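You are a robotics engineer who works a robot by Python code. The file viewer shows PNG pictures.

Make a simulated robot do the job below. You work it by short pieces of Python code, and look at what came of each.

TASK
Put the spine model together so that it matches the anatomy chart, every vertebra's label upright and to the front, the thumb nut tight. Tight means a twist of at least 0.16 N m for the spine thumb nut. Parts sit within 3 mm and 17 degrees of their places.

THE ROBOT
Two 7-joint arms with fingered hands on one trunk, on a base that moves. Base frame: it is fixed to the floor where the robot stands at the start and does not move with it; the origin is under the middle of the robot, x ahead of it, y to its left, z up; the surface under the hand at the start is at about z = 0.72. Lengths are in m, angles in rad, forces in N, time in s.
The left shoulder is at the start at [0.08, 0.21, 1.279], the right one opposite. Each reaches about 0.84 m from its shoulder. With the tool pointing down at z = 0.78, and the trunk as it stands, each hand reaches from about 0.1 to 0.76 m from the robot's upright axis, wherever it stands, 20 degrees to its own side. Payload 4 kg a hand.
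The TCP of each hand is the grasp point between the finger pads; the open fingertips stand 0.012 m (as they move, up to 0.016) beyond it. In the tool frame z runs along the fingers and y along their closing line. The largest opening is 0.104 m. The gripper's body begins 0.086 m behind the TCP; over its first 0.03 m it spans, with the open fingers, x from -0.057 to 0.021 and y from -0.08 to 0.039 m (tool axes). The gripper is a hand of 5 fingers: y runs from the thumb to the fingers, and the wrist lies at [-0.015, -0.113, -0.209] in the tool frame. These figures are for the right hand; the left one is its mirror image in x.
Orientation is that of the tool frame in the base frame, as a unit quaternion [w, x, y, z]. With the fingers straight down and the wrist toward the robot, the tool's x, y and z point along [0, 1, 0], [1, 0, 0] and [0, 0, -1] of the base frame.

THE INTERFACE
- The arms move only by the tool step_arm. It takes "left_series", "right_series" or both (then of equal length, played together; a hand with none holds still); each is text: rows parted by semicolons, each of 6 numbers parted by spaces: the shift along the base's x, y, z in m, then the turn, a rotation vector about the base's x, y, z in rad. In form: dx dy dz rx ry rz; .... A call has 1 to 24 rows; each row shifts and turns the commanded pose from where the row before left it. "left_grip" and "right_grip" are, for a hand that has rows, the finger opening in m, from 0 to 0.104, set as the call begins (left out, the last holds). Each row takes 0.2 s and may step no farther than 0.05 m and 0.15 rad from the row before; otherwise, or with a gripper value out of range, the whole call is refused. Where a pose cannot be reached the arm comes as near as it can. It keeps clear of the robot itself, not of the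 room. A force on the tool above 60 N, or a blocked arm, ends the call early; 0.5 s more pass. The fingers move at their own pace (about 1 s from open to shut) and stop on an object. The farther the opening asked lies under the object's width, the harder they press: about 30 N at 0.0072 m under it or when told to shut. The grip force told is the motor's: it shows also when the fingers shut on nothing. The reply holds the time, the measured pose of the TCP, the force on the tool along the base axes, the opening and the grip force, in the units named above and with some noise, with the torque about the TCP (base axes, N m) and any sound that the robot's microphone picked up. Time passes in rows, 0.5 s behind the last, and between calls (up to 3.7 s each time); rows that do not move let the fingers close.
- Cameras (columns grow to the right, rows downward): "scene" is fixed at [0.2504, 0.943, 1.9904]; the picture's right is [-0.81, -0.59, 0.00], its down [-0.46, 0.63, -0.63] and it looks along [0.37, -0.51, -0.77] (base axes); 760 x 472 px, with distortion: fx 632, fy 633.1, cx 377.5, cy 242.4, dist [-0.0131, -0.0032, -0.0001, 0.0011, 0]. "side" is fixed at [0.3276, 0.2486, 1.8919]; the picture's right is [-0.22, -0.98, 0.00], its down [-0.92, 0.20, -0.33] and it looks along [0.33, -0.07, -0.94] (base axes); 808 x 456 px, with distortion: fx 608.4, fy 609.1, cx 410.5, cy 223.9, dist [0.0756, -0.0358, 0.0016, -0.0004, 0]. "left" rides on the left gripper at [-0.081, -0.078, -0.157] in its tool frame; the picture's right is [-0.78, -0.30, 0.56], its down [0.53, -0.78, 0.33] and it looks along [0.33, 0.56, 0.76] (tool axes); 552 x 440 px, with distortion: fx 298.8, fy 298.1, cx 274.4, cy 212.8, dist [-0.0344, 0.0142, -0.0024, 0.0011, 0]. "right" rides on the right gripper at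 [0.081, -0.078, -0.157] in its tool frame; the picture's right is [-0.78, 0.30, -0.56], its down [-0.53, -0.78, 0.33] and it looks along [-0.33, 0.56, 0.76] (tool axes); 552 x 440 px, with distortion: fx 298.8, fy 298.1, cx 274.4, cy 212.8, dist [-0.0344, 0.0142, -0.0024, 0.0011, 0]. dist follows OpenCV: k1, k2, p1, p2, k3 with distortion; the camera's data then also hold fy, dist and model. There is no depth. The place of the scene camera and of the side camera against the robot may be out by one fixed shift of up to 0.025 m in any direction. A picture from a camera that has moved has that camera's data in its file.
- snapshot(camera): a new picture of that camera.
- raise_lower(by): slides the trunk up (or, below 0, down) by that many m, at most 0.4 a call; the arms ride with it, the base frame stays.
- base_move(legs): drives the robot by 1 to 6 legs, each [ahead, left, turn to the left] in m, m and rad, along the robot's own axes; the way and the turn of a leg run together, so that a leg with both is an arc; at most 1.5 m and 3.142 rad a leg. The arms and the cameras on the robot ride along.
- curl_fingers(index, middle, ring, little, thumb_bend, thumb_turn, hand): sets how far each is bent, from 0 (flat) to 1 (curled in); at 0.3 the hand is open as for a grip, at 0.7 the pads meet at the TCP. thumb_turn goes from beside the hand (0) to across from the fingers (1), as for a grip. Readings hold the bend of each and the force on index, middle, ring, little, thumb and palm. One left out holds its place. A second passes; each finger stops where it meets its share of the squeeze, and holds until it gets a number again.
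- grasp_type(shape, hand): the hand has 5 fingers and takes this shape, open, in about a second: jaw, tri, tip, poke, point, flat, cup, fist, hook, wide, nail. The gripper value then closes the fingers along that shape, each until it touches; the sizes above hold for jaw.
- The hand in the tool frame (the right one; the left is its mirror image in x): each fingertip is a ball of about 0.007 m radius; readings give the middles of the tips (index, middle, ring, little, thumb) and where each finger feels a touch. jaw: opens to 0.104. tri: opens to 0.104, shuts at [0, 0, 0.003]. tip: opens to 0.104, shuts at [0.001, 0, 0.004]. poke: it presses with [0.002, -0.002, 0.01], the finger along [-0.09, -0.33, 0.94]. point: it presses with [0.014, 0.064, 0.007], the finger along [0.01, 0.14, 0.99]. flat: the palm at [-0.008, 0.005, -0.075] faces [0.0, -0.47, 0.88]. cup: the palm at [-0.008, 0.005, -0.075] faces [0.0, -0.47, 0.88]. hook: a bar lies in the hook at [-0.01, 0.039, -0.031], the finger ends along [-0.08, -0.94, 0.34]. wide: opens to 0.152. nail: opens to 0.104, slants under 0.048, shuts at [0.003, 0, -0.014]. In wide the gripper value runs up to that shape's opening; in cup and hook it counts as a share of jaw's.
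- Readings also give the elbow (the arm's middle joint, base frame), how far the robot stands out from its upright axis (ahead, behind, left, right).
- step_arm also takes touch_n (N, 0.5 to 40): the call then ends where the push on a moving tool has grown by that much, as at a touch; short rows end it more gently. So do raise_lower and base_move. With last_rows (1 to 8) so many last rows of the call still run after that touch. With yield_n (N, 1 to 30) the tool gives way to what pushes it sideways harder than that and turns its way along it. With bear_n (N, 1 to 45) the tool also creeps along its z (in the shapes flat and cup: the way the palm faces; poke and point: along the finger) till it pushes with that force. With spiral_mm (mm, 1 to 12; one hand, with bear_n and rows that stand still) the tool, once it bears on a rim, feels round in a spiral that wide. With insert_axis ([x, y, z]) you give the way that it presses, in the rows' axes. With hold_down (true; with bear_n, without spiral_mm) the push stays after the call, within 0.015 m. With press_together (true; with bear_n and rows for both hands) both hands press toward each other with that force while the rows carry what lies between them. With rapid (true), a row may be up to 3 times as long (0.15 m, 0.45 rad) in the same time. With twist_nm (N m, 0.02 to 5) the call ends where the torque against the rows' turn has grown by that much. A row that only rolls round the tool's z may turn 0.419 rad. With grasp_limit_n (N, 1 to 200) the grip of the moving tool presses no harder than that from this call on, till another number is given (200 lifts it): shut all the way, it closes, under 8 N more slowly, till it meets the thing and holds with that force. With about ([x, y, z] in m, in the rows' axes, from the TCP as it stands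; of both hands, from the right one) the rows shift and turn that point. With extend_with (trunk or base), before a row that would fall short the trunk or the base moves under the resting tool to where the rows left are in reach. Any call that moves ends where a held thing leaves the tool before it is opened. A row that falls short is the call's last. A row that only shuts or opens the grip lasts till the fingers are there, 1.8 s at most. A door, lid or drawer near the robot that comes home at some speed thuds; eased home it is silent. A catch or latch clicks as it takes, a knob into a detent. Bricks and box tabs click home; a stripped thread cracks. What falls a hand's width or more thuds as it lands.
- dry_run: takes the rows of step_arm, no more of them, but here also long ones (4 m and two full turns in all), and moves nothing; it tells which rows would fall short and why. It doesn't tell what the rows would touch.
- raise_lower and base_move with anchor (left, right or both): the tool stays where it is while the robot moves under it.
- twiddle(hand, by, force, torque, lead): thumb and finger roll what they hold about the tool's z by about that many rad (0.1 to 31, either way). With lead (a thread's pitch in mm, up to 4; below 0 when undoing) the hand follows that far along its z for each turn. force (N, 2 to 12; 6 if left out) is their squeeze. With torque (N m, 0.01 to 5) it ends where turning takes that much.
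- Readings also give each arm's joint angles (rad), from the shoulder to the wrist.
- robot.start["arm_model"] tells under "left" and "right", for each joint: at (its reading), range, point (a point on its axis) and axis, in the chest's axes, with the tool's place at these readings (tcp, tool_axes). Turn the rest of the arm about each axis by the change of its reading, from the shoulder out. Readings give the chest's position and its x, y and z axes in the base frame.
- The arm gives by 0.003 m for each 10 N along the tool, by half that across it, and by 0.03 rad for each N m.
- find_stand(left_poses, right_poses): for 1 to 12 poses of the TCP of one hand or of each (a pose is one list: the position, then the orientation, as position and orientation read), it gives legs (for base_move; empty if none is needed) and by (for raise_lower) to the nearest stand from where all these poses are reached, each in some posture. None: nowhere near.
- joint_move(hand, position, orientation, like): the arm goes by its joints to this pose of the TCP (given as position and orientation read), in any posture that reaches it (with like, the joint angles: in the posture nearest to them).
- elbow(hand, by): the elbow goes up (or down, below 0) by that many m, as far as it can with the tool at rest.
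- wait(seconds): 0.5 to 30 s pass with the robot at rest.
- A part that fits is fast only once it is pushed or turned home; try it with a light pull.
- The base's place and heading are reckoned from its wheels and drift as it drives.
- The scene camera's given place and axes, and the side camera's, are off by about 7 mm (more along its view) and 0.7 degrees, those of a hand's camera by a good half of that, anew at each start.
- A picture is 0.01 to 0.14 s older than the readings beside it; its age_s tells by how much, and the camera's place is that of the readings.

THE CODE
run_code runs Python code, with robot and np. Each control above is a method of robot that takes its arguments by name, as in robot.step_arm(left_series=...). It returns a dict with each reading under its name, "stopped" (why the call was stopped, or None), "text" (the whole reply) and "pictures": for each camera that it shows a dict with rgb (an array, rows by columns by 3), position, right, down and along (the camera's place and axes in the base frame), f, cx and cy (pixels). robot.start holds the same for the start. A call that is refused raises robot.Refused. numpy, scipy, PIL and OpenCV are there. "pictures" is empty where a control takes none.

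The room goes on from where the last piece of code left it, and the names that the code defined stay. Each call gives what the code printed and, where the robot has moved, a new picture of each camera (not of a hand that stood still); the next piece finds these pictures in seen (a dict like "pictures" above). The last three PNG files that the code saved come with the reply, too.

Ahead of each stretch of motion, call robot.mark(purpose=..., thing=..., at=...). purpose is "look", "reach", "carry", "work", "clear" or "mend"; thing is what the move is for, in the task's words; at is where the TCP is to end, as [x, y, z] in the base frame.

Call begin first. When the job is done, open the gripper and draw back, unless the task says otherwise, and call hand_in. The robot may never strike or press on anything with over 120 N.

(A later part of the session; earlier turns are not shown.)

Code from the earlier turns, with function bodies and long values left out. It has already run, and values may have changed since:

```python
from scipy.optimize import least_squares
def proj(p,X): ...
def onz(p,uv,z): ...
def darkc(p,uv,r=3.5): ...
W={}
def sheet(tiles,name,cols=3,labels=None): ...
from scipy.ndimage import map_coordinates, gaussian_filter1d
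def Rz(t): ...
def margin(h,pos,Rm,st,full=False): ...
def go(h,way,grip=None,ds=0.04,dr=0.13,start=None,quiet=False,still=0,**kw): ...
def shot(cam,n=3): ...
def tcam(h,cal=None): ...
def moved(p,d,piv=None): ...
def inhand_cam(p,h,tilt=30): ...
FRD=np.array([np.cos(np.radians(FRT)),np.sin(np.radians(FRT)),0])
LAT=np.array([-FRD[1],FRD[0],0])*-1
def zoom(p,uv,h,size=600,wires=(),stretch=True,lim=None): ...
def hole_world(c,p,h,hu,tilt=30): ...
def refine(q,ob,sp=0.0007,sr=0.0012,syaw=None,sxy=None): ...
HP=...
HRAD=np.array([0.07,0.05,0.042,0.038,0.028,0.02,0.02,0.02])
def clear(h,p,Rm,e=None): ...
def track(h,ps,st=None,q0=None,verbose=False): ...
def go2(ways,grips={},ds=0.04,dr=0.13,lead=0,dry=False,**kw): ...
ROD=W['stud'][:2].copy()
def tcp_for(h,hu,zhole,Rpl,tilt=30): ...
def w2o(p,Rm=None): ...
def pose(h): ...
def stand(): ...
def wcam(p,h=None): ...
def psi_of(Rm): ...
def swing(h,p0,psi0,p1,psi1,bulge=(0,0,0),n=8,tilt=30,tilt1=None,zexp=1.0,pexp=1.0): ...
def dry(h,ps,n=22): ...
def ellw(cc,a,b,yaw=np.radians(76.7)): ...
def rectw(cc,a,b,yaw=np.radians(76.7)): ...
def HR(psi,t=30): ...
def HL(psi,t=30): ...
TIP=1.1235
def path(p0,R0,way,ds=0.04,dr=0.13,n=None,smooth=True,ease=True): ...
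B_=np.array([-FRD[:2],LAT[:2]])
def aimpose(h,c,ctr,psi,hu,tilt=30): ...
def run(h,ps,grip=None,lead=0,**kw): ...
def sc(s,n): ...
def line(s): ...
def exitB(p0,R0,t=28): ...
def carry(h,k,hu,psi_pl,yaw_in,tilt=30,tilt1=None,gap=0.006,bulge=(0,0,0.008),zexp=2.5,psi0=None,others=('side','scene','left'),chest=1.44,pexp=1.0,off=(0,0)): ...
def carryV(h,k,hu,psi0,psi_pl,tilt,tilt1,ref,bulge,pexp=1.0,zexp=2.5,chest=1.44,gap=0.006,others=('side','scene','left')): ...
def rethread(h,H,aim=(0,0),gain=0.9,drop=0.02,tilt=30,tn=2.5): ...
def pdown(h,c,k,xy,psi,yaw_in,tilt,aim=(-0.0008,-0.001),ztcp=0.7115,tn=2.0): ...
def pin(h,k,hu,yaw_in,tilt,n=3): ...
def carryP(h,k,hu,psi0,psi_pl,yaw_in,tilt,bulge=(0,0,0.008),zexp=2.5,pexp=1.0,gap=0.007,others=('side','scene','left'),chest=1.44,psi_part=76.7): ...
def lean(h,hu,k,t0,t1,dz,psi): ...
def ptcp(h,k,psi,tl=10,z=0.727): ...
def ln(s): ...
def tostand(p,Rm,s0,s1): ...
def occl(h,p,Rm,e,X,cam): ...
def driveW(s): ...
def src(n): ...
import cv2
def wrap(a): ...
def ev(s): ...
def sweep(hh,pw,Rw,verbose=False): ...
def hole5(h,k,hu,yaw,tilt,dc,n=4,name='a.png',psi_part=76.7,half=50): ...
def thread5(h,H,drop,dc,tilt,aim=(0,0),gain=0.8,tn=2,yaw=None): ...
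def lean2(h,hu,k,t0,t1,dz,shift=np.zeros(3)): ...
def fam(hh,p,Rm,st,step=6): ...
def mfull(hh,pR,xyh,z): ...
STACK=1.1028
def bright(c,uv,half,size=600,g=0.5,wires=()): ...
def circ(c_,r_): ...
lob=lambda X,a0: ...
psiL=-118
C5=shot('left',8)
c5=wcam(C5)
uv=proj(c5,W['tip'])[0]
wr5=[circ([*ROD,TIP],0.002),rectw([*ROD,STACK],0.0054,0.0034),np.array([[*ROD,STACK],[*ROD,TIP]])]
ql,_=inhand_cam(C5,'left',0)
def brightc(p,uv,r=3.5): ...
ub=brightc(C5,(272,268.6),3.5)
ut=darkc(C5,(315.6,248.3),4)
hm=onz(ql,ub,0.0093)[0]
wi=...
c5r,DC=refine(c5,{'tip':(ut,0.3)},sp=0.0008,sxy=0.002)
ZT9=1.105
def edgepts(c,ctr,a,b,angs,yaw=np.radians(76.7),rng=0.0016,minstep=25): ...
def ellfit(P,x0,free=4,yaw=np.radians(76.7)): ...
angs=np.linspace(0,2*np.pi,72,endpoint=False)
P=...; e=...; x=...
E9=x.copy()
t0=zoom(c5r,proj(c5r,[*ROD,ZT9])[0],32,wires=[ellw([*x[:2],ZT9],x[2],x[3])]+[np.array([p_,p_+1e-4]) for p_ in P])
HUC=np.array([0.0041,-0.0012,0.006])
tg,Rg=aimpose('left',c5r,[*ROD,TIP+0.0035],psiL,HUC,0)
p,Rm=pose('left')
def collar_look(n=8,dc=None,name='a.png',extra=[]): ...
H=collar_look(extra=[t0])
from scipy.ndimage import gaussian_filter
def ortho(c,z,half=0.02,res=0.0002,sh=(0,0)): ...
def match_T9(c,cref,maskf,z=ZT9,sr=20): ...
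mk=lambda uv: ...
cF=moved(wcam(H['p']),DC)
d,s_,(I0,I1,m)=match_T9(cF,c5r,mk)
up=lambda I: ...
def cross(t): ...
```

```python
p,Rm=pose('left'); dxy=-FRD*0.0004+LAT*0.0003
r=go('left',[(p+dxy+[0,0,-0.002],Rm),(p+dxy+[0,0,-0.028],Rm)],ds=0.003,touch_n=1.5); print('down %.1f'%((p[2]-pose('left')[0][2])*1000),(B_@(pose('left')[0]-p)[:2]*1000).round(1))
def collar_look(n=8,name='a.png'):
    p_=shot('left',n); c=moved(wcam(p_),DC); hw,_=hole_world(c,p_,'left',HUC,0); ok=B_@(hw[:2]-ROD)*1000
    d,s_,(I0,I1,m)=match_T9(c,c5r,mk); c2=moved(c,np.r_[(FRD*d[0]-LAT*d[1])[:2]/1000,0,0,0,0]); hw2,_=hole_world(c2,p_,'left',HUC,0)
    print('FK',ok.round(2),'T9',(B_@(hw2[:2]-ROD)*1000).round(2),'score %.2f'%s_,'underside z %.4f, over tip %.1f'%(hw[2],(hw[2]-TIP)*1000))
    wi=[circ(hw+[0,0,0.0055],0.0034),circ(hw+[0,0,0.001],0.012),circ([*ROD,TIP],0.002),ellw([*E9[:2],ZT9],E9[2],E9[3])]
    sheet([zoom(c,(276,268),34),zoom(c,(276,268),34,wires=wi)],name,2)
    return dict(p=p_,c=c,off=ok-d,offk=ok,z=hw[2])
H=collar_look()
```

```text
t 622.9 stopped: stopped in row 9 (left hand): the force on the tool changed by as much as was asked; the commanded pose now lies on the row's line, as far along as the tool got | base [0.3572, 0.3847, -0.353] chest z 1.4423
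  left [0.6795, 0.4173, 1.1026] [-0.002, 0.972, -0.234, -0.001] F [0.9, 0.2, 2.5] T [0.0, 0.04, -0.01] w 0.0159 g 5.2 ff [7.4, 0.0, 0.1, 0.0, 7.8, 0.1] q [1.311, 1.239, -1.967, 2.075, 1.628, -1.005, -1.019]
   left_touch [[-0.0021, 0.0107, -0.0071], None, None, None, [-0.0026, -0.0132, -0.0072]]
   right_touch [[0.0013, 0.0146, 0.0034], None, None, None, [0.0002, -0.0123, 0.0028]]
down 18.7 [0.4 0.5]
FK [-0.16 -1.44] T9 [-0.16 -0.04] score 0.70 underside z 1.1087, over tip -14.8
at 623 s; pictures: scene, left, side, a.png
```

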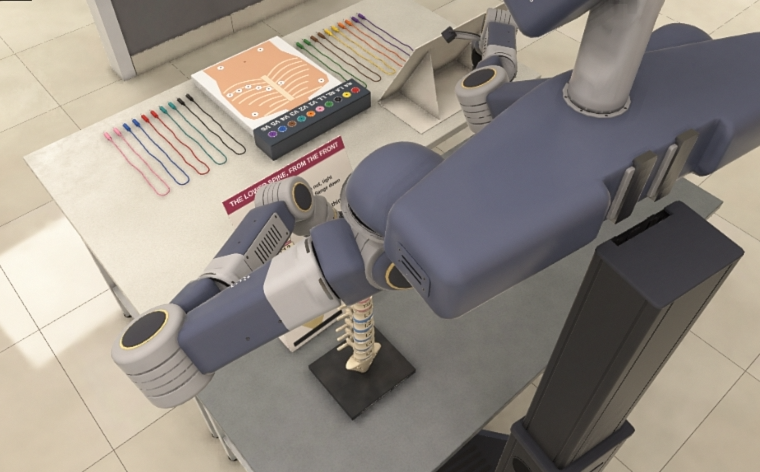

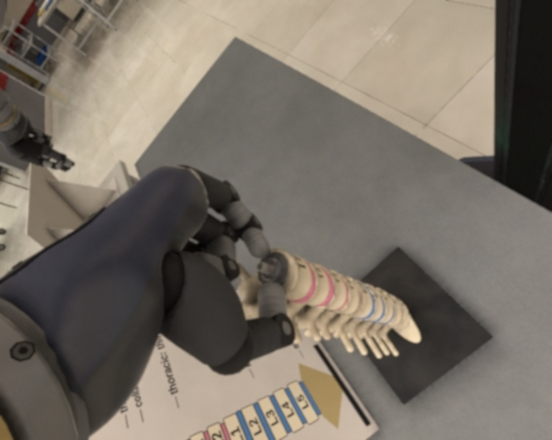

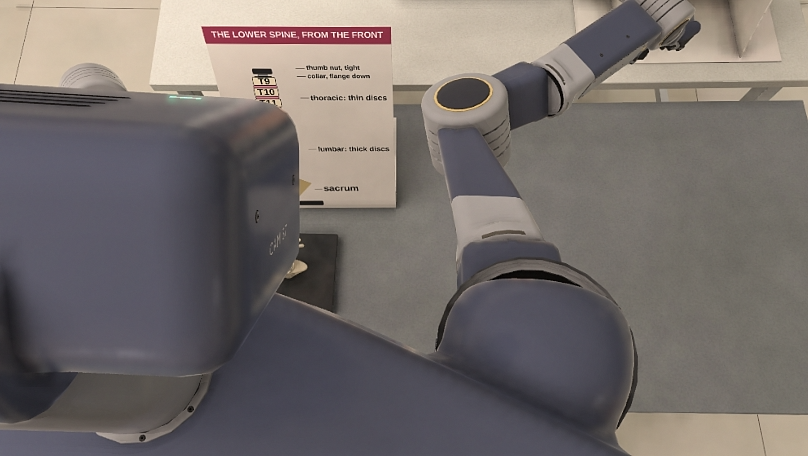

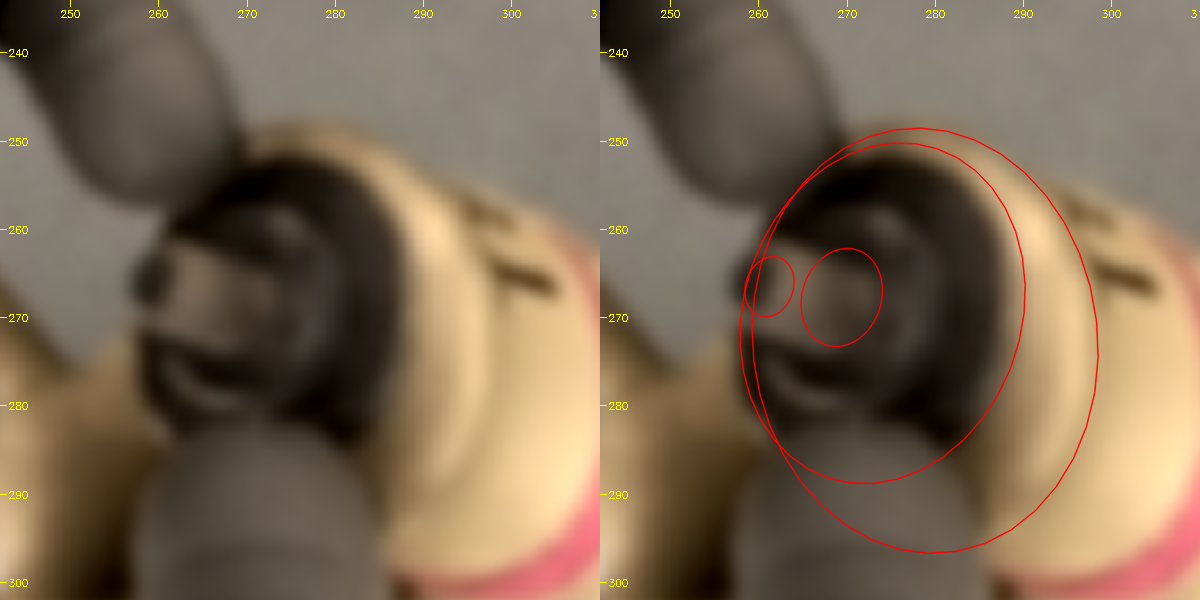

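```python
pl,Rl_=pose('left'); pr,Rr_=pose('right')
pl1=pl+[0,0,0.036]; parkL=np.array([0.77,0.66,1.125])
HUN=np.array([-0.0002,0.0012,-0.0139])   # centre of the nut's underside, in hand
psiR=90; RgR=HR(psiR,0); tcN=tcp_for('right',HUN,TIP+0.008,RgR,0); preR=tcN-RgR[:,0]*0.03
wayL=swing('left',pl1,psi_of(Rl_),parkL,-90,tilt=0,zexp=0.5)
wayR=swing('right',pr,psi_of(Rr_),preR,psiR,bulge=(-0.04,0,0.02),tilt=0,zexp=2.0)
psR=path(pr,Rr_,wayR,0.04,0.13); psL=path(pl1,Rl_,wayL,0.04,0.13,n=len(psR)-1)
print(len(psR),track('right',psR[1:]),track('left',psL[1:]))
for (a,b),(a2,b2) in zip(psR,psL):
    A=a+HP['right']@b.T; Bq=a2+HP['left']@b2.T; dm=(np.linalg.norm(A[:,None]-Bq[None],axis=2)-HRAD[:,None]-HRAD[None]).min()
    print(a.round(3),round(psi_of(b)),clear('right',a,b).round(3),'|',a2.round(3),clear('left',a2,b2).round(3),'%.3f'%dm)
print(dry('right',psR))
```

```text
23 ('margin 0.33 jump 0.19', array([-1.52,  1.44,  1.75,  1.54, -0.86, -1.67, -2.02]), 'rod,chart,table', array([0.043, 0.113, 0.346])) ('margin 0.00 jump 0.12', array([ 1.86,  1.5 , -1.91,  1.68,  2.14, -1.19, -1.6 ]), 'rod,chart,table', array([0.013, 0.265, 0.405]))
[ 0.826 -0.24   1.062] -55 [0.524 0.292 0.342] | [0.68  0.414 1.139] [0.032 0.285 0.419] 0.450
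[ 0.826 -0.229  1.065] -53 [0.518 0.286 0.346] | [0.682 0.418 1.138] [0.03  0.284 0.419] 0.446
[ 0.826 -0.207  1.073] -48 [0.505 0.274 0.353] | [0.685 0.426 1.138] [0.024 0.283 0.419] 0.439
[ 0.827 -0.172  1.084] -41 [0.482 0.26  0.364] | [0.689 0.438 1.138] [0.016 0.281 0.418] 0.428
[ 0.827 -0.137  1.094] -34 [0.449 0.251 0.375] | [0.694 0.451 1.137] [0.013 0.279 0.418] 0.405
[ 0.826 -0.1    1.104] -26 [0.418 0.247 0.384] | [0.698 0.463 1.137] [0.014 0.277 0.417] 0.383
[ 0.824 -0.063  1.113] -19 [0.389 0.22  0.393] | [0.703 0.476 1.137] [0.02  0.275 0.417] 0.363
[ 0.82  -0.026  1.121] -12 [0.362 0.185 0.401] | [0.707 0.488 1.136] [0.029 0.273 0.417] 0.345
[0.816 0.012 1.128] -4 [0.336 0.153 0.408] | [0.712 0.5   1.136] [0.039 0.271 0.416] 0.330
[0.811 0.049 1.134] 3 [0.314 0.128 0.414] | [0.716 0.513 1.135] [0.051 0.268 0.416] 0.318
[0.805 0.087 1.139] 10 [0.293 0.113 0.42 ] | [0.721 0.525 1.135] [0.063 0.267 0.415] 0.308
[0.798 0.123 1.144] 18 [0.275 0.113 0.425] | [0.725 0.538 1.134] [0.075 0.265 0.415] 0.300
[0.79  0.159 1.148] 25 [0.26  0.126 0.428] | [0.73  0.55  1.134] [0.088 0.265 0.414] 0.295
[0.782 0.194 1.151] 32 [0.229 0.144 0.431] | [0.735 0.563 1.133] [0.101 0.265 0.414] 0.281
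[0.772 0.227 1.153] 40 [0.193 0.162 0.433] | [0.739 0.575 1.133] [0.114 0.265 0.413] 0.252
[0.763 0.259 1.154] 47 [0.158 0.181 0.435] | [0.744 0.588 1.132] [0.127 0.267 0.413] 0.225
[0.753 0.29  1.155] 54 [0.126 0.2   0.435] | [0.748 0.6   1.132] [0.14  0.268 0.412] 0.201
[0.743 0.319 1.154] 62 [0.096 0.216 0.435] | [0.753 0.612 1.131] [0.153 0.271 0.411] 0.180
[0.733 0.346 1.153] 69 [0.071 0.229 0.433] | [0.757 0.625 1.13 ] [0.167 0.272 0.41 ] 0.162
[0.724 0.372 1.151] 76 [0.053 0.241 0.431] | [0.762 0.637 1.128] [0.18  0.274 0.409] 0.150
[0.715 0.396 1.148] 84 [0.043 0.253 0.428] | [0.766 0.65  1.127] [0.193 0.276 0.407] 0.141
[0.709 0.41  1.146] 88 [0.043 0.261 0.427] | [0.769 0.657 1.125] [0.201 0.277 0.406] 0.138
[0.707 0.416 1.145] 90 [0.044 0.264 0.426] | [0.77  0.66  1.125] [0.204 0.278 0.405] 0.137
every row is in reach
at 623 s; pictures: scene, side
```

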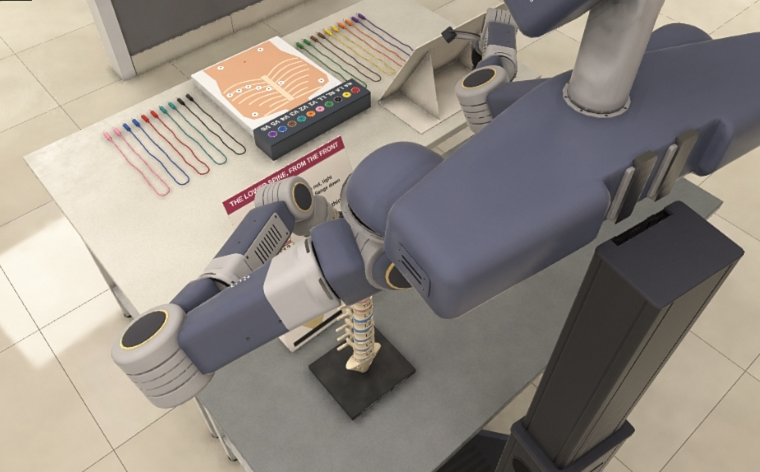

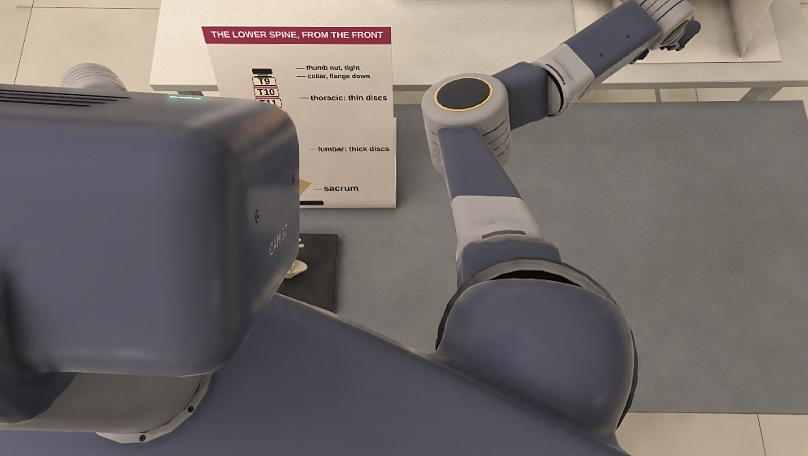

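```python
st=stand(); tL=tcam('left')
def camat(h,p,Rm):
    t=tcam(h); q=dict(t); q['position']=p+Rm@t['position']
    for a in('right','down','along'): q[a]=Rm@t[a]
    return q
res=[]
for x in(0.78,0.82,0.86,0.9):
  for y in(0.56,0.6,0.64):
    for psi in(-80,-95,-110,-125):
        p_=np.array([x,y,1.125]); Rm=HL(psi,0); m=margin('left',p_,Rm,st); uv=proj(camat('left',p_,Rm),W['tip'])[0]
        dm=9
        for pr_ in(120,90,45,0):
            A=np.r_[ROD,1.13]+HP['right']@HR(pr_,0).T; Bq=p_+HP['left']@Rm.T; dm=min(dm,(np.linalg.norm(A[:,None]-Bq[None],axis=2)-HRAD[:,None]-HRAD[None]).min())
        if m>0.33 and dm>0.09: print(x,y,psi,'m %.2f'%m,uv.round(),'gap %.3f'%dm,clear('left',p_,Rm).round(2))
```

```text
0.78 0.6 -80 m 0.36 [345.  18.] gap 0.101 [0.16 0.23 0.41]
0.78 0.6 -125 m 0.36 [203. 108.] gap 0.093 [0.15 0.24 0.41]
0.82 0.56 -80 m 0.37 [414.  10.] gap 0.103 [0.16 0.18 0.41]
0.82 0.6 -110 m 0.37 [266.  40.] gap 0.115 [0.18 0.21 0.41]
0.82 0.6 -125 m 0.47 [221.  76.] gap 0.113 [0.17 0.21 0.41]
0.82 0.64 -125 m 0.41 [201.  75.] gap 0.146 [0.21 0.24 0.41]
0.86 0.56 -80 m 0.39 [478. -33.] gap 0.139 [0.2  0.15 0.41]
0.86 0.56 -95 m 0.46 [388. -16.] gap 0.129 [0.19 0.16 0.41]
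0.86 0.56 -110 m 0.55 [318.  11.] gap 0.121 [0.18 0.16 0.41]
0.86 0.56 -125 m 0.59 [263.  43.] gap 0.115 [0.18 0.17 0.41]
0.86 0.6 -80 m 0.34 [449. -58.] gap 0.159 [0.22 0.17 0.41]
0.86 0.6 -95 m 0.39 [360. -28.] gap 0.150 [0.21 0.18 0.41]
0.86 0.6 -110 m 0.49 [292.   7.] gap 0.143 [0.2  0.19 0.41]
0.86 0.6 -125 m 0.52 [238.  45.] gap 0.140 [0.2  0.19 0.41]
0.86 0.64 -95 m 0.34 [337. -39.] gap 0.177 [0.24 0.21 0.41]
0.86 0.64 -110 m 0.44 [270.   3.] gap 0.171 [0.23 0.21 0.41]
0.86 0.64 -125 m 0.48 [218.  46.] gap 0.169 [0.23 0.22 0.41]
0.9 0.56 -80 m 0.49 [558. -88.] gap 0.175 [0.23 0.12 0.41]
0.9 0.56 -95 m 0.57 [435. -60.] gap 0.166 [0.22 0.13 0.41]
0.9 0.56 -110 m 0.66 [348. -27.] gap 0.157 [0.22 0.14 0.41]
0.9 0.56 -125 m 0.55 [282.   9.] gap 0.150 [0.21 0.14 0.41]
0.9 0.6 -80 m 0.44 [ 518. -110.] gap 0.192 [0.25 0.15 0.41]
0.9 0.6 -95 m 0.51 [401. -69.] gap 0.183 [0.24 0.15 0.41]
0.9 0.6 -110 m 0.61 [319. -28.] gap 0.176 [0.24 0.16 0.41]
0.9 0.6 -125 m 0.48 [256.  14.] gap 0.171 [0.23 0.17 0.41]
0.9 0.64 -80 m 0.40 [ 486. -128.] gap 0.215 [0.27 0.18 0.41]
0.9 0.64 -95 m 0.48 [373. -76.] gap 0.206 [0.27 0.18 0.41]
0.9 0.64 -110 m 0.56 [294. -29.] gap 0.200 [0.26 0.19 0.41]
0.9 0.64 -125 m 0.42 [234.  17.] gap 0.196 [0.26 0.2  0.41]
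at 623 s; pictures: none, as the robot has not moved
```

```python
pl,Rl_=pose('left'); parkL=np.array([0.82,0.60,1.135])
robot.mark(purpose='clear',thing='collar',at=[float(v) for v in w2o(parkL)])
ps=[(pl,Rl_),(pl+[0,0,0.0004],Rl_),(pl+[0,0,0.0008],Rl_)]+path(pl+[0,0,0.0008],Rl_,[(pl+[0,0,0.034],Rl_)],0.012)[1:]
r=run('left',ps,grip=0.03)
C6=shot('left',8); c6=moved(wcam(C6),DC); uv=proj(c6,[*ROD,1.11])[0]
sheet([zoom(c6,uv,32)],'b.png',1)
pl,Rl_=pose('left'); pr,Rr_=pose('right')
wayL=[(pl+[0.03,0.02,0.003],Rl_),(parkL,Rl_)]
wayR=swing('right',pr,psi_of(Rr_),preR,psiR,bulge=(-0.04,0,0.02),tilt=0,zexp=2.0)
if r['left_grip_force']<1:
    robot.mark(purpose='carry',thing='thumb nut',at=[float(v) for v in w2o(tcN-[0,0,0.008])])
    r=go2({'left':wayL,'right':wayR},ds=0.04,dr=0.13)
    N5=shot('right',8); n5=wcam(N5); L5=shot('left',8); l5=wcam(L5); uv=proj(n5,W['tip'])[0]; print(uv,pose('right')[0],preR)
    sheet([zoom(n5,uv+[-3,3],26),zoom(n5,uv+[-3,3],26,wires=wr5),bright(n5,(266,266),32),zoom(l5,proj(l5,W['tip'])[0],40)],'a.png',2)
```

```text
t 625.0 stopped: None | base [0.3572, 0.3847, -0.353] chest z 1.4422
  left [0.678, 0.4173, 1.1348] [-0.003, 0.972, -0.235, 0.0] F [-0.2, 1.1, 0.9] T [0.0, 0.02, -0.03] w 0.0304 g 0.0 ff [0.0, 0.1, 0.1, 0.0, 0.1, 0.0] q [1.309, 1.292, -1.868, 2.131, 1.691, -1.063, -0.965]
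   right_touch [[0.001, 0.0154, 0.0039], None, None, None, [0.0012, -0.0114, 0.003]]
t 629.9 stopped: None | base [0.3572, 0.3847, -0.353] chest z 1.4388
  left [0.8168, 0.6054, 1.1341] [0.001, 0.972, -0.234, -0.001] F [-0.8, 0.1, 0.4] T [0.0, 0.0, -0.02] w 0.0304 g 0.1 ff [0.0, 0.0, 0.0, 0.0, 0.1, 0.0] q [1.496, 1.374, -1.7, 1.503, 2.025, -1.508, -1.724]
  right [0.7087, 0.4222, 1.145] [-0.002, -0.005, 1.0, -0.002] F [0.3, 0.8, 0.2] T [0.01, -0.03, 0.01] w 0.0239 g 10.3 ff [8.6, 0.0, 0.0, 0.1, 8.6, 0.0] q [-1.503, 1.0, 1.265, 1.557, -0.311, -1.918, -1.618]
   right_touch [[0.0016, 0.0151, 0.0039], None, None, None, [-0.0012, -0.0116, 0.0035]]
[209.6449 251.5219] [0.7097 0.4184 1.145 ] [0.7071 0.4159 1.1454]
at 630 s; pictures: scene, right, left, side, b.png, a.png
```

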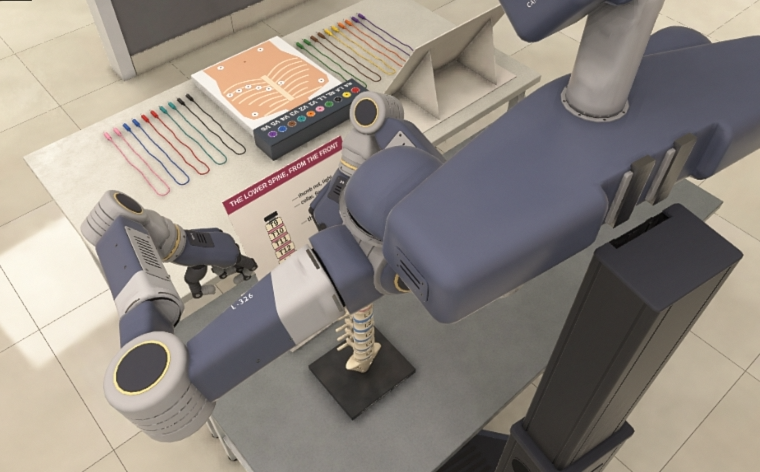

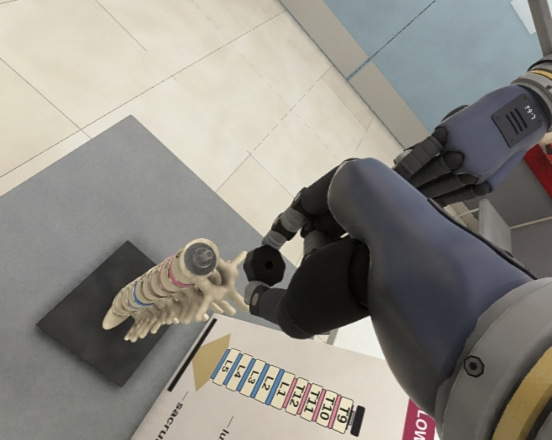

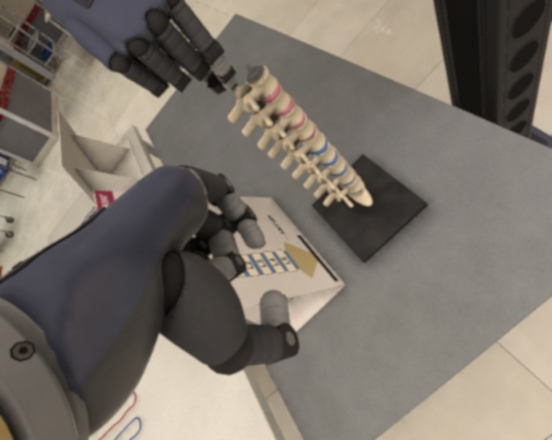

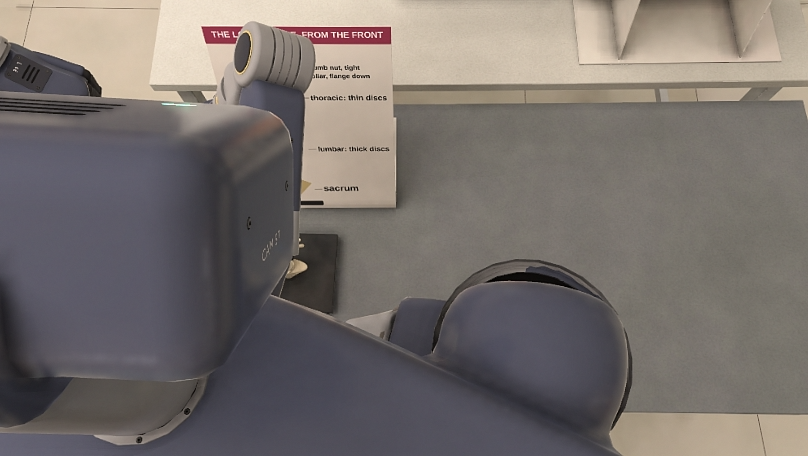

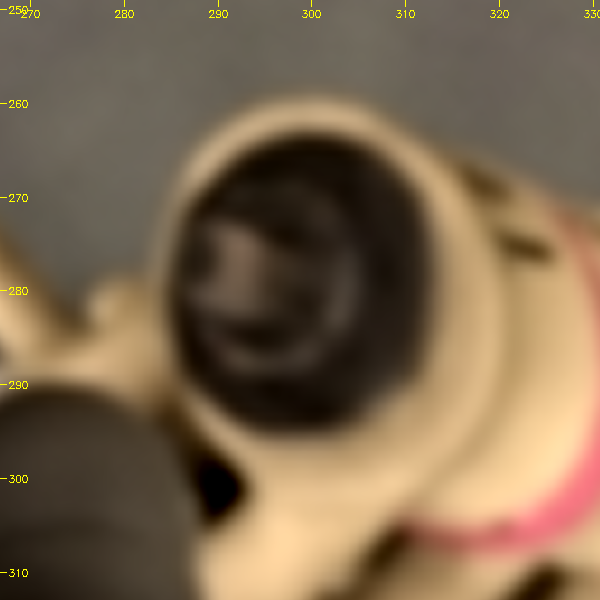

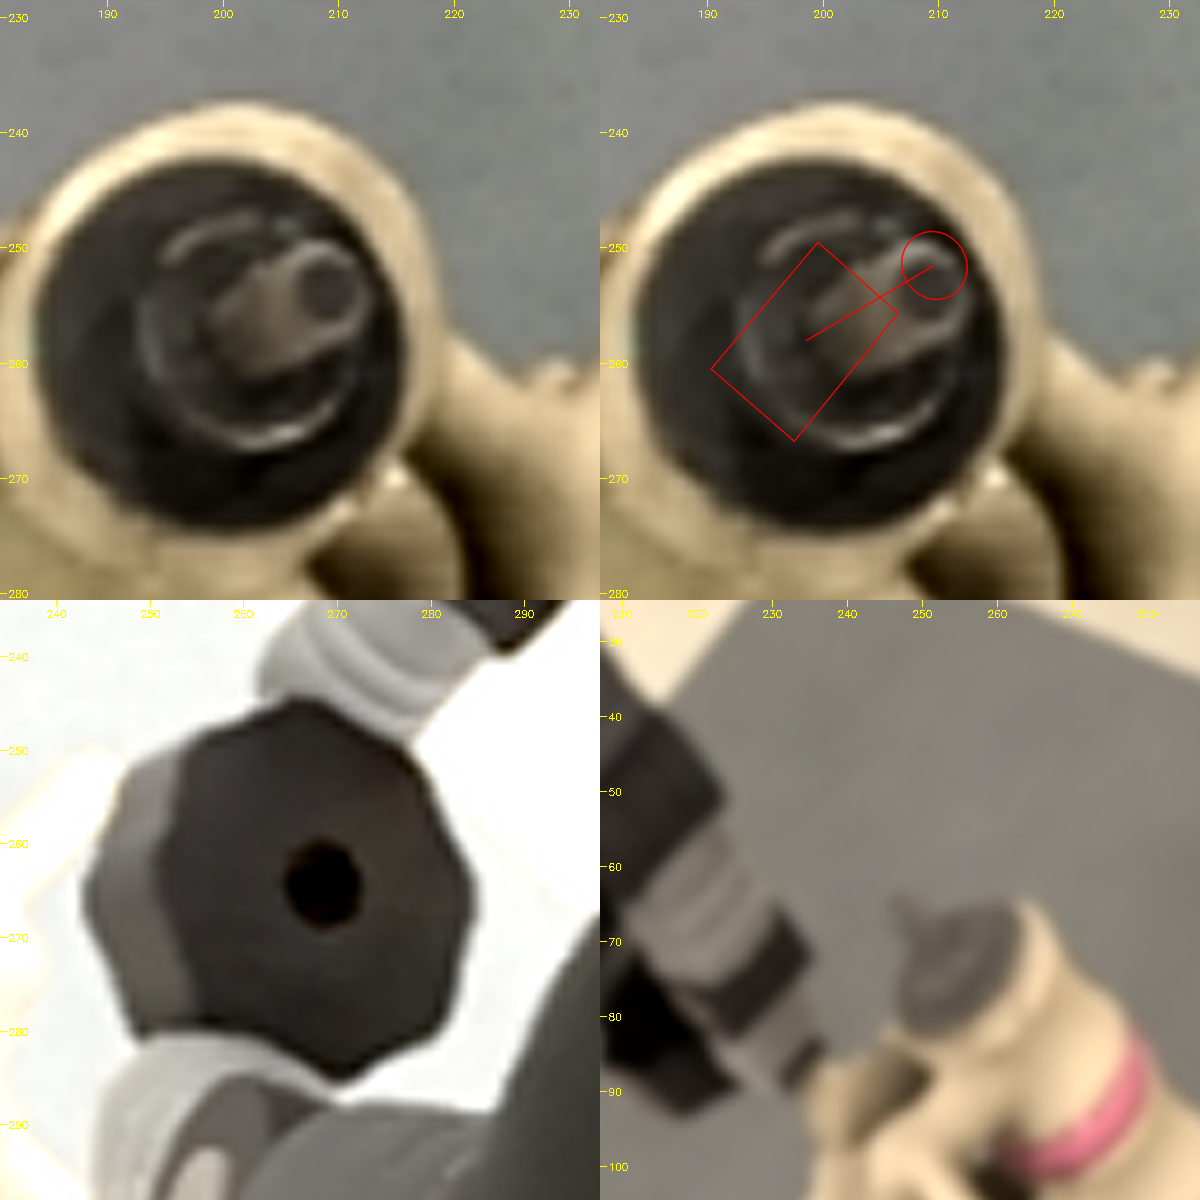

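```python
un=darkc(N5,(268.4,264.3),7); qr,_=inhand_cam(N5,'right',0); print(un,[onz(qr,un,z)[0].round(4) for z in(0,0.001,0.002)])
utr=np.array([208.9,253.9]); n5r,DCR=refine(n5,{'tip':(utr,0.3)},sp=0.0008,sxy=0.002); print(DCR*1000)
HUN=np.r_[onz(qr,un,0.0008)[0][:2],-0.0139]; print(HUN)
t0=zoom(n5r,utr+[-6,3],26,wires=[circ([*ROD,TIP],0.0018),circ([*ROD,TIP-0.0012],0.003),circ([*ROD,TIP-0.011],0.007),circ([*ROD,TIP-0.016],0.012)])
tg,Rg=aimpose('right',n5r,[*ROD,TIP+0.004],psiR,HUN,0); p,Rm=pose('right'); print(tg,p)
r=go('right',[(tg+[0,0,0.002]+(p-tg)*[.25,.25,0],Rg),(tg,Rg)],ds=0.008)
def nut_look(n=8,name='a.png',extra=[]):
    p_=shot('right',n); c=moved(wcam(p_),DCR); q,_=inhand_cam(p_,'right',0); u_=darkc(p_,un,7); hu=np.r_[onz(q,u_,0.0008)[0][:2],-0.0139]
    hw,_=hole_world(c,p_,'right',hu,0); ok=B_@(hw[:2]-ROD)*1000
    print('in hand',u_.round(2),'FK back,left',ok.round(2),'underside over tip %.1f'%((hw[2]-TIP)*1000))
    l_=shot('left',n); lc=wcam(l_)
    wi=[circ(hw,0.006),circ([*ROD,TIP],0.0018),circ([*ROD,TIP-0.016],0.012),ellw([*E9[:2],ZT9],E9[2],E9[3])]
    sheet([bright(c,(254,272),42),bright(c,(254,272),42,wires=wi),zoom(lc,proj(lc,W['tip'])[0],30)]+extra,name,2)
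    return dict(p=p_,c=c,offk=ok,z=hw[2],l=l_)
HN=nut_look(extra=[t0])
```

```text
[268.5837 264.4246] [array([0.001 , 0.0015, 0.    ]), array([0.0005, 0.001 , 0.001 ]), array([0.    , 0.0005, 0.002 ])]
[-0.2461  1.6391  0.0872  0.1149  0.0068  0.0327]
[ 0.0006  0.0011 -0.0139]
[0.6768 0.4141 1.141 ] [0.7097 0.4184 1.145 ]
t 631.5 stopped: None | base [0.3571, 0.3847, -0.353] chest z 1.439
  right [0.6738, 0.415, 1.1408] [0.002, -0.01, 1.0, 0.001] F [1.0, 0.1, 0.7] T [-0.05, -0.01, 0.01] w 0.0245 g 9.9 ff [8.7, 0.1, 0.0, 0.1, 8.7, 0.0] q [-1.611, 0.948, 1.328, 1.693, -0.283, -1.955, -1.639]
   right_touch [[0.0004, 0.0149, 0.0037], None, None, None, [-0.0005, -0.0116, 0.0021]]
in hand [268.27 264.26] FK back,left [-1.24 -2.79] underside over tip 3.5
at 631 s; pictures: scene, right, side, a.png
```

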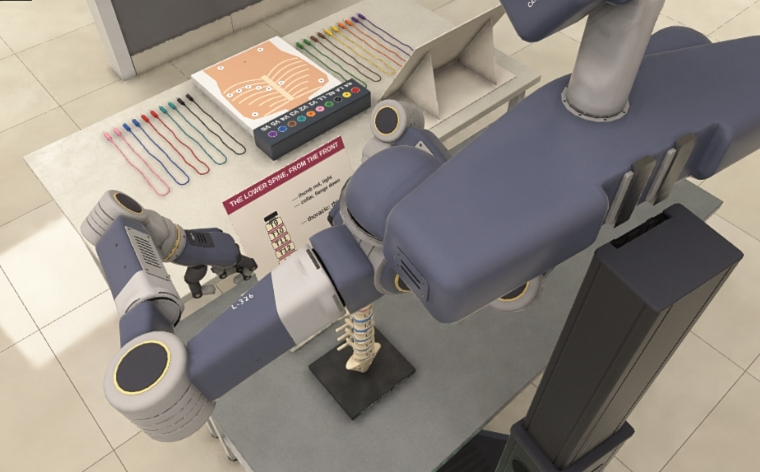

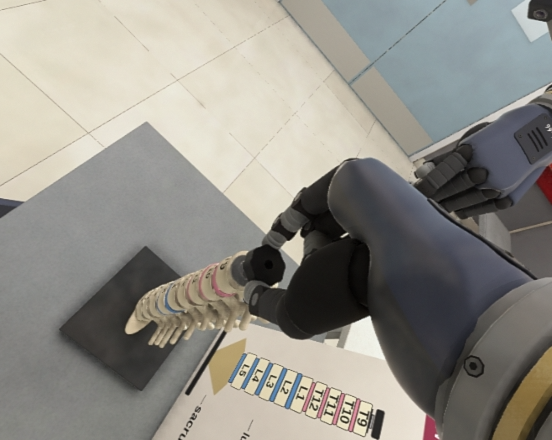

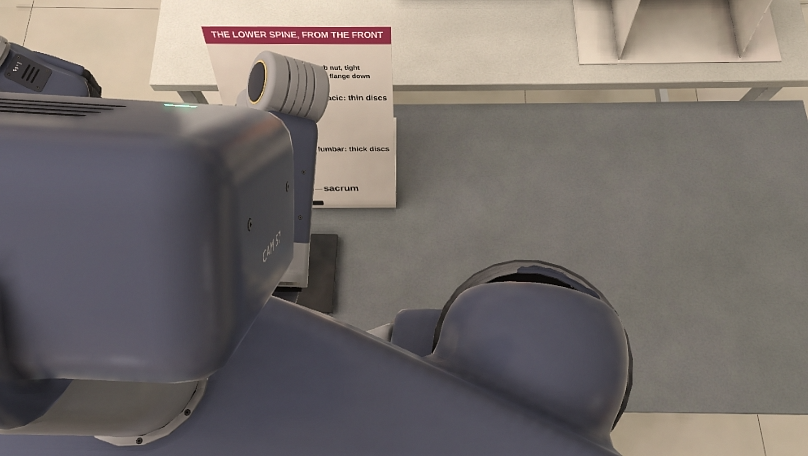

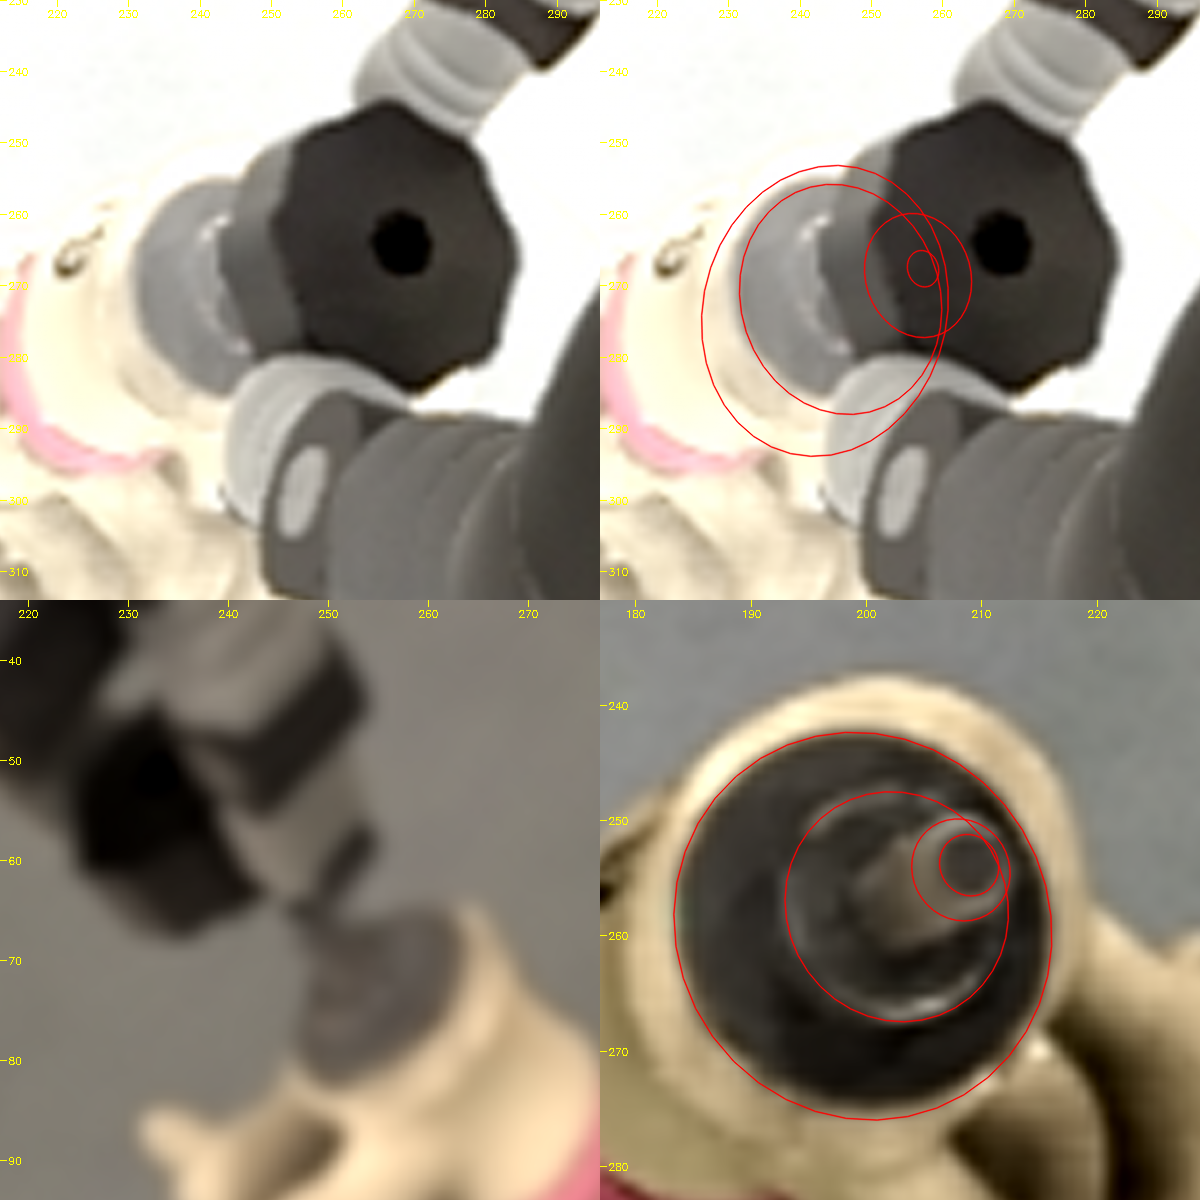

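```python
ZF=TIP-0.0155
def flange_pts(c,ctr,R_,angs,rng=0.0015):
    g=c['f32'][...,0].astype(float); out=[]
    for t in angs:
        n=np.array([np.cos(t),np.sin(t),0]); s=np.linspace(-rng*1.6,rng*1.6,65); P=np.array(ctr)+(R_+s[:,None])*n; uv=proj(c,P); v=map_coordinates(g,[uv[:,1],uv[:,0]],order=3)
        d=np.gradient(v); d[np.abs(s)>rng]=0; j=d.argmax()
        if v[min(j+12,64)]-v[max(j-12,0)]<35 or v[min(j+12,64)]<110: continue
        w=np.clip(d-0.5*d[j],0,None); w[np.abs(np.arange(65)-j)>10]=0; out.append((P*w[:,None]).sum(0)/w.sum())
    return np.array(out)
def flange(c,x0,free,angs):
    x=np.array(x0,float)
    for it in range(3):
        P=flange_pts(c,[*x[:2],ZF],x[2],angs,0.002 if it==0 else 0.001)
        s=least_squares(lambda y:(np.linalg.norm(P[:,:2]-y[:2],axis=1)-np.r_[y,x[free:]][2])*1000,x[:free],loss='soft_l1',f_scale=0.1,x_scale=1e-3); x[:free]=s.x
    return x,P,np.median(np.abs(s.fun))
F0,P0,e=flange(n5r,[*ROD,0.012],3,np.radians(np.arange(0,360,6))); print('ref',(B_@(F0[:2]-ROD)*1000).round(2),F0[2],len(P0),e)
def nut_off(HN,a0=140,a1=290):
    an=np.radians(np.arange(a0,a1,5)+psi_of(pose('right')[1])-90)
    Fr,_,_=flange(n5r,F0,2,an); F1,P1,e=flange(HN['c'],F0,2,an); d=B_@(F1[:2]-Fr[:2])*1000
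    print('collar seems at',d.round(2),len(P1),'e %.2f'%e,'-> nut off',(HN['offk']-d).round(2)); return HN['offk']-d,P1
off,P1=nut_off(HN)
sheet([zoom(HN['c'],(246,271),26,wires=[np.array([p_,p_+1e-4]) for p_ in P1]+[circ([*F0[:2],ZF],F0[2])]),zoom(n5r,utr+[-8,4],26,wires=[np.array([p_,p_+1e-4]) for p_ in P0]+[circ([*F0[:2],ZF],F0[2])])],'a.png',2)
```

```text
ref [-0.35  0.04] 0.011797885580945522 60 0.06662009072400543
collar seems at [-1.35  0.03] 28 e 0.13 -> nut off [ 0.11 -2.82]
at 631 s; pictures: a.png
```

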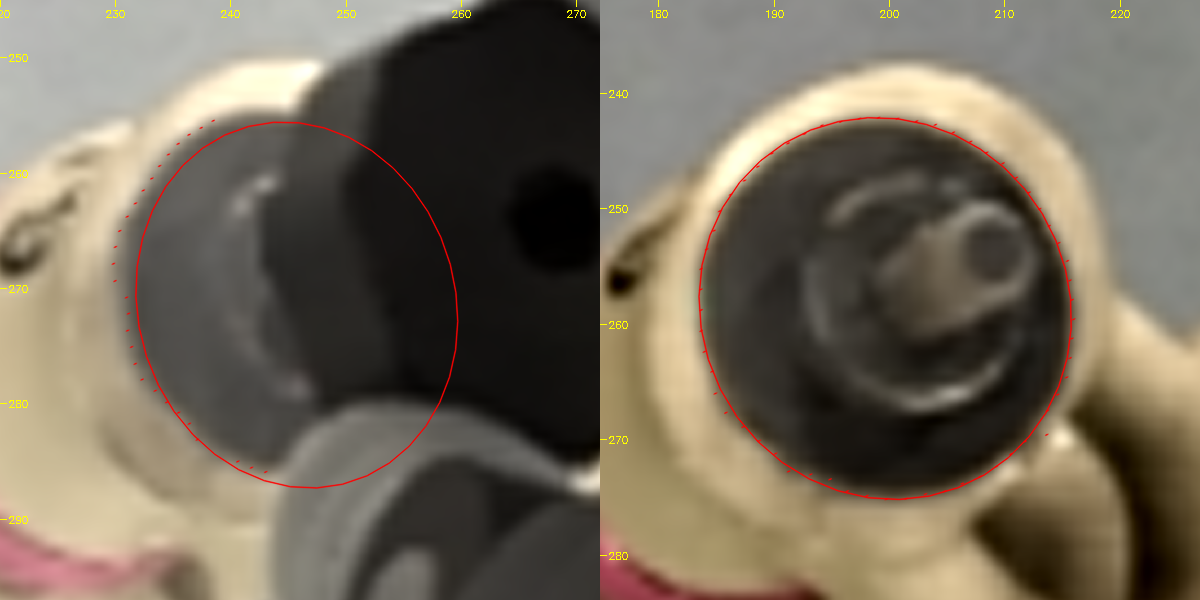

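```python
p,Rm=pose('right'); d=-FRD*0.0002+LAT*0.0023
r=go('right',[(p+d*0.6+[0,0,-0.0004],Rm),(p+d+[0,0,-0.001],Rm)],ds=0.0015); print((B_@(pose('right')[0]-p)[:2]*1000).round(1))
HN=nut_look(); off,P1=nut_off(HN)
```

```text
t 632.1 stopped: None | base [0.3572, 0.3847, -0.353] chest z 1.439
  right [0.6757, 0.4176, 1.1386] [0.001, -0.01, 1.0, 0.001] F [0.7, 0.4, 0.0] T [-0.03, 0.0, 0.02] w 0.0245 g 9.9 ff [8.7, 0.0, 0.1, 0.0, 8.8, 0.0] q [-1.611, 0.948, 1.328, 1.682, -0.281, -1.943, -1.634]
   right_touch [[0.0009, 0.0153, 0.0042], None, None, None, [-0.0001, -0.012, 0.003]]
[1.3 2.9]
in hand [268.36 264.3 ] FK back,left [0.17 0.13] underside over tip 1.5
collar seems at [-0.77  0.05] 29 e 0.10 -> nut off [0.94 0.08]
at 632 s; pictures: scene, side, a.png
```

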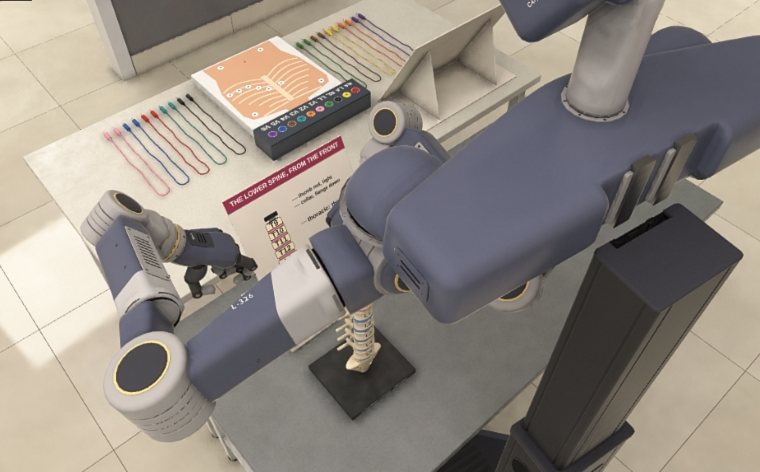

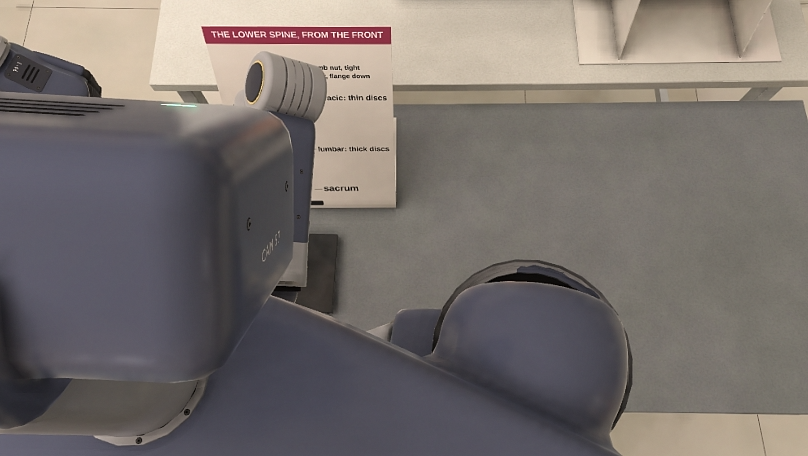

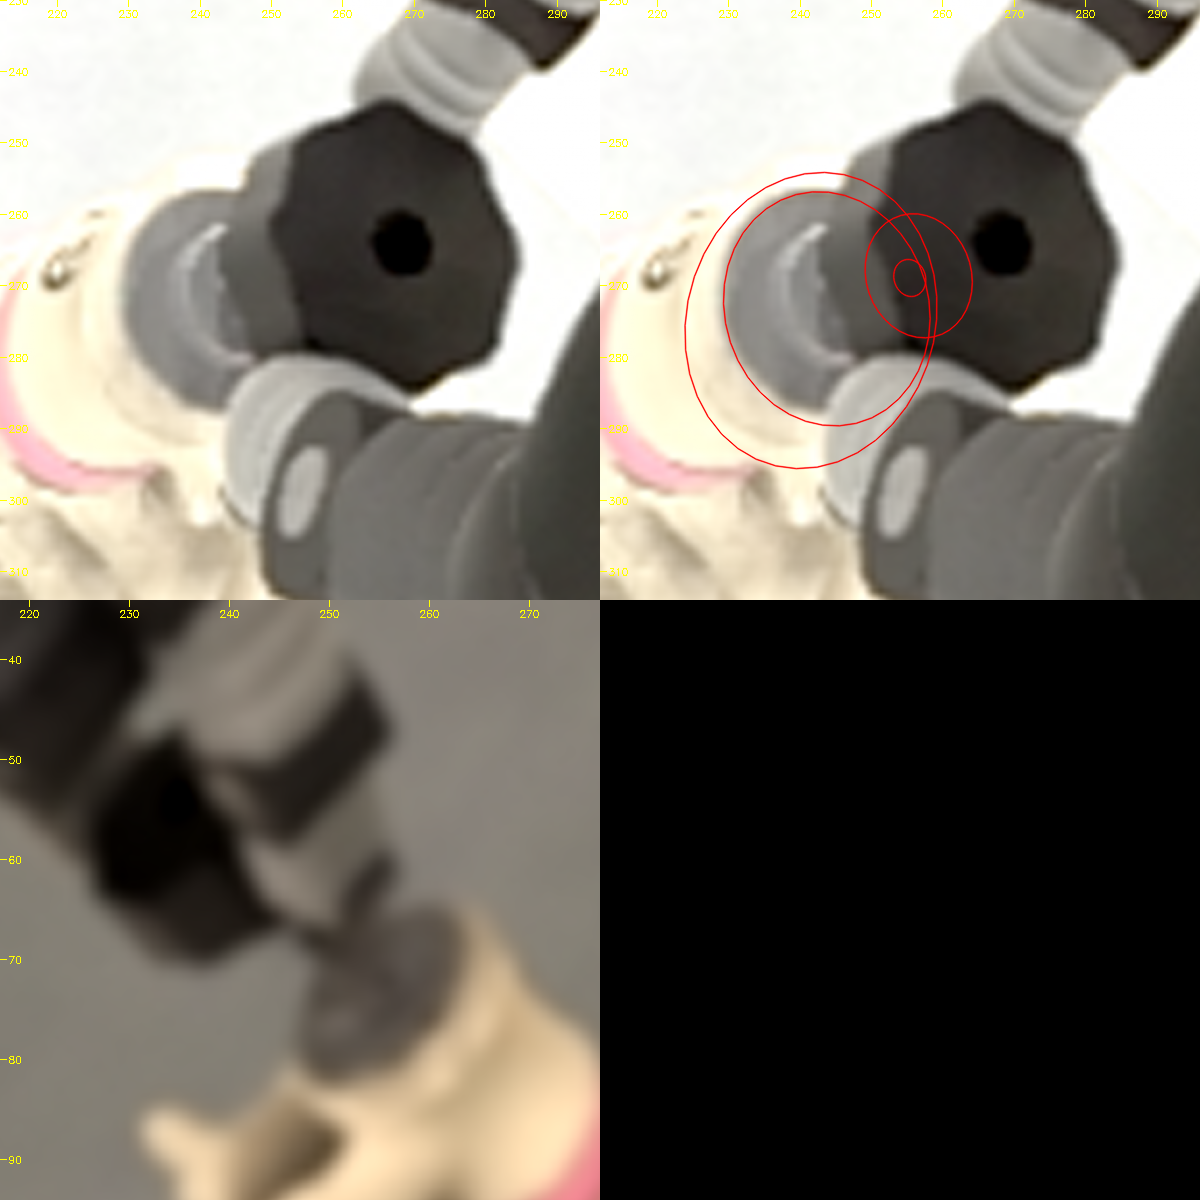

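```python
p,Rm=pose('right'); d=FRD*0.0002
r=go('right',[(p+d+[0,0,-0.001],Rm),(p+d+[0,0,-0.010],Rm)],ds=0.0015,touch_n=2); print('down %.1f'%((p[2]-pose('right')[0][2])*1000),(B_@(pose('right')[0]-p)[:2]*1000).round(1)); print(r['text'][-900:])
HN=nut_look(); off,P1=nut_off(HN)
```

```text
t 633.9 stopped: None | base [0.3572, 0.3847, -0.353] chest z 1.439
  right [0.6744, 0.4188, 1.1306] [0.001, -0.01, 1.0, 0.002] F [0.2, 1.4, 1.0] T [0.01, 0.01, -0.03] w 0.0232 g 10.1 ff [9.3, 0.2, 0.0, 0.0, 8.6, 0.1] q [-1.62, 0.929, 1.342, 1.674, -0.264, -1.922, -1.637]
   right_touch [[0.0009, 0.0147, 0.0036], None, None, None, [0.0001, -0.0121, 0.0031]]
down 8.0 [-1.5  0.9]
]
right_ft_force: [0.2, 1.4, 1.0]
right_wrist_torque: [0.01, 0.01, -0.03]
right_width: 0.0232
right_grip_force: 10.1
right_shape: tip
right_bend: [0.61, 1.0, 1.0, 1.0, 0.63, 1.0]
right_finger forces: [9.3, 0.2, 0.0, 0.0, 8.6, 0.1]
right_fingertips: [[0.0006, 0.0184, 0.0041], [-0.0088, -0.0028, -0.0586], [-0.0247, -0.0037, -0.0658], [-0.0371, -0.0049, -0.0709], [0.0009, -0.0183, 0.0028]]
right_touch: [[0.0009, 0.0147, 0.0036], -, -, -, [0.0001, -0.0121, 0.0031]]
right_joint angles: [-1.62, 0.929, 1.342, 1.674, -0.264, -1.922, -1.637]
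right_elbow: [0.4149, 0.3911, 1.2557]
right joints allow a turn about the tool's z of: [0.524, -1.396]
trunk travel left (down, up): [-0.815, 0.025]
robot x, y, heading: [0.3572, 0.3847, -0.353]
stands out: [0.421, 0.27, 0.562, 0.284]
chest position: [0.3619, 0.385, 1.439]
chest axes: [[0.938, -0.3465, -0.0016], [0.3465, 0.938, -0.002], [0.0022, 0.0014, 1.0]]
in hand [268.   264.87] FK back,left [-1.37  0.57] underside over tip -6.7
collar seems at [-1.14  0.93] 19 e 0.05 -> nut off [-0.23 -0.36]
at 634 s; pictures: scene, right, side, a.png
```

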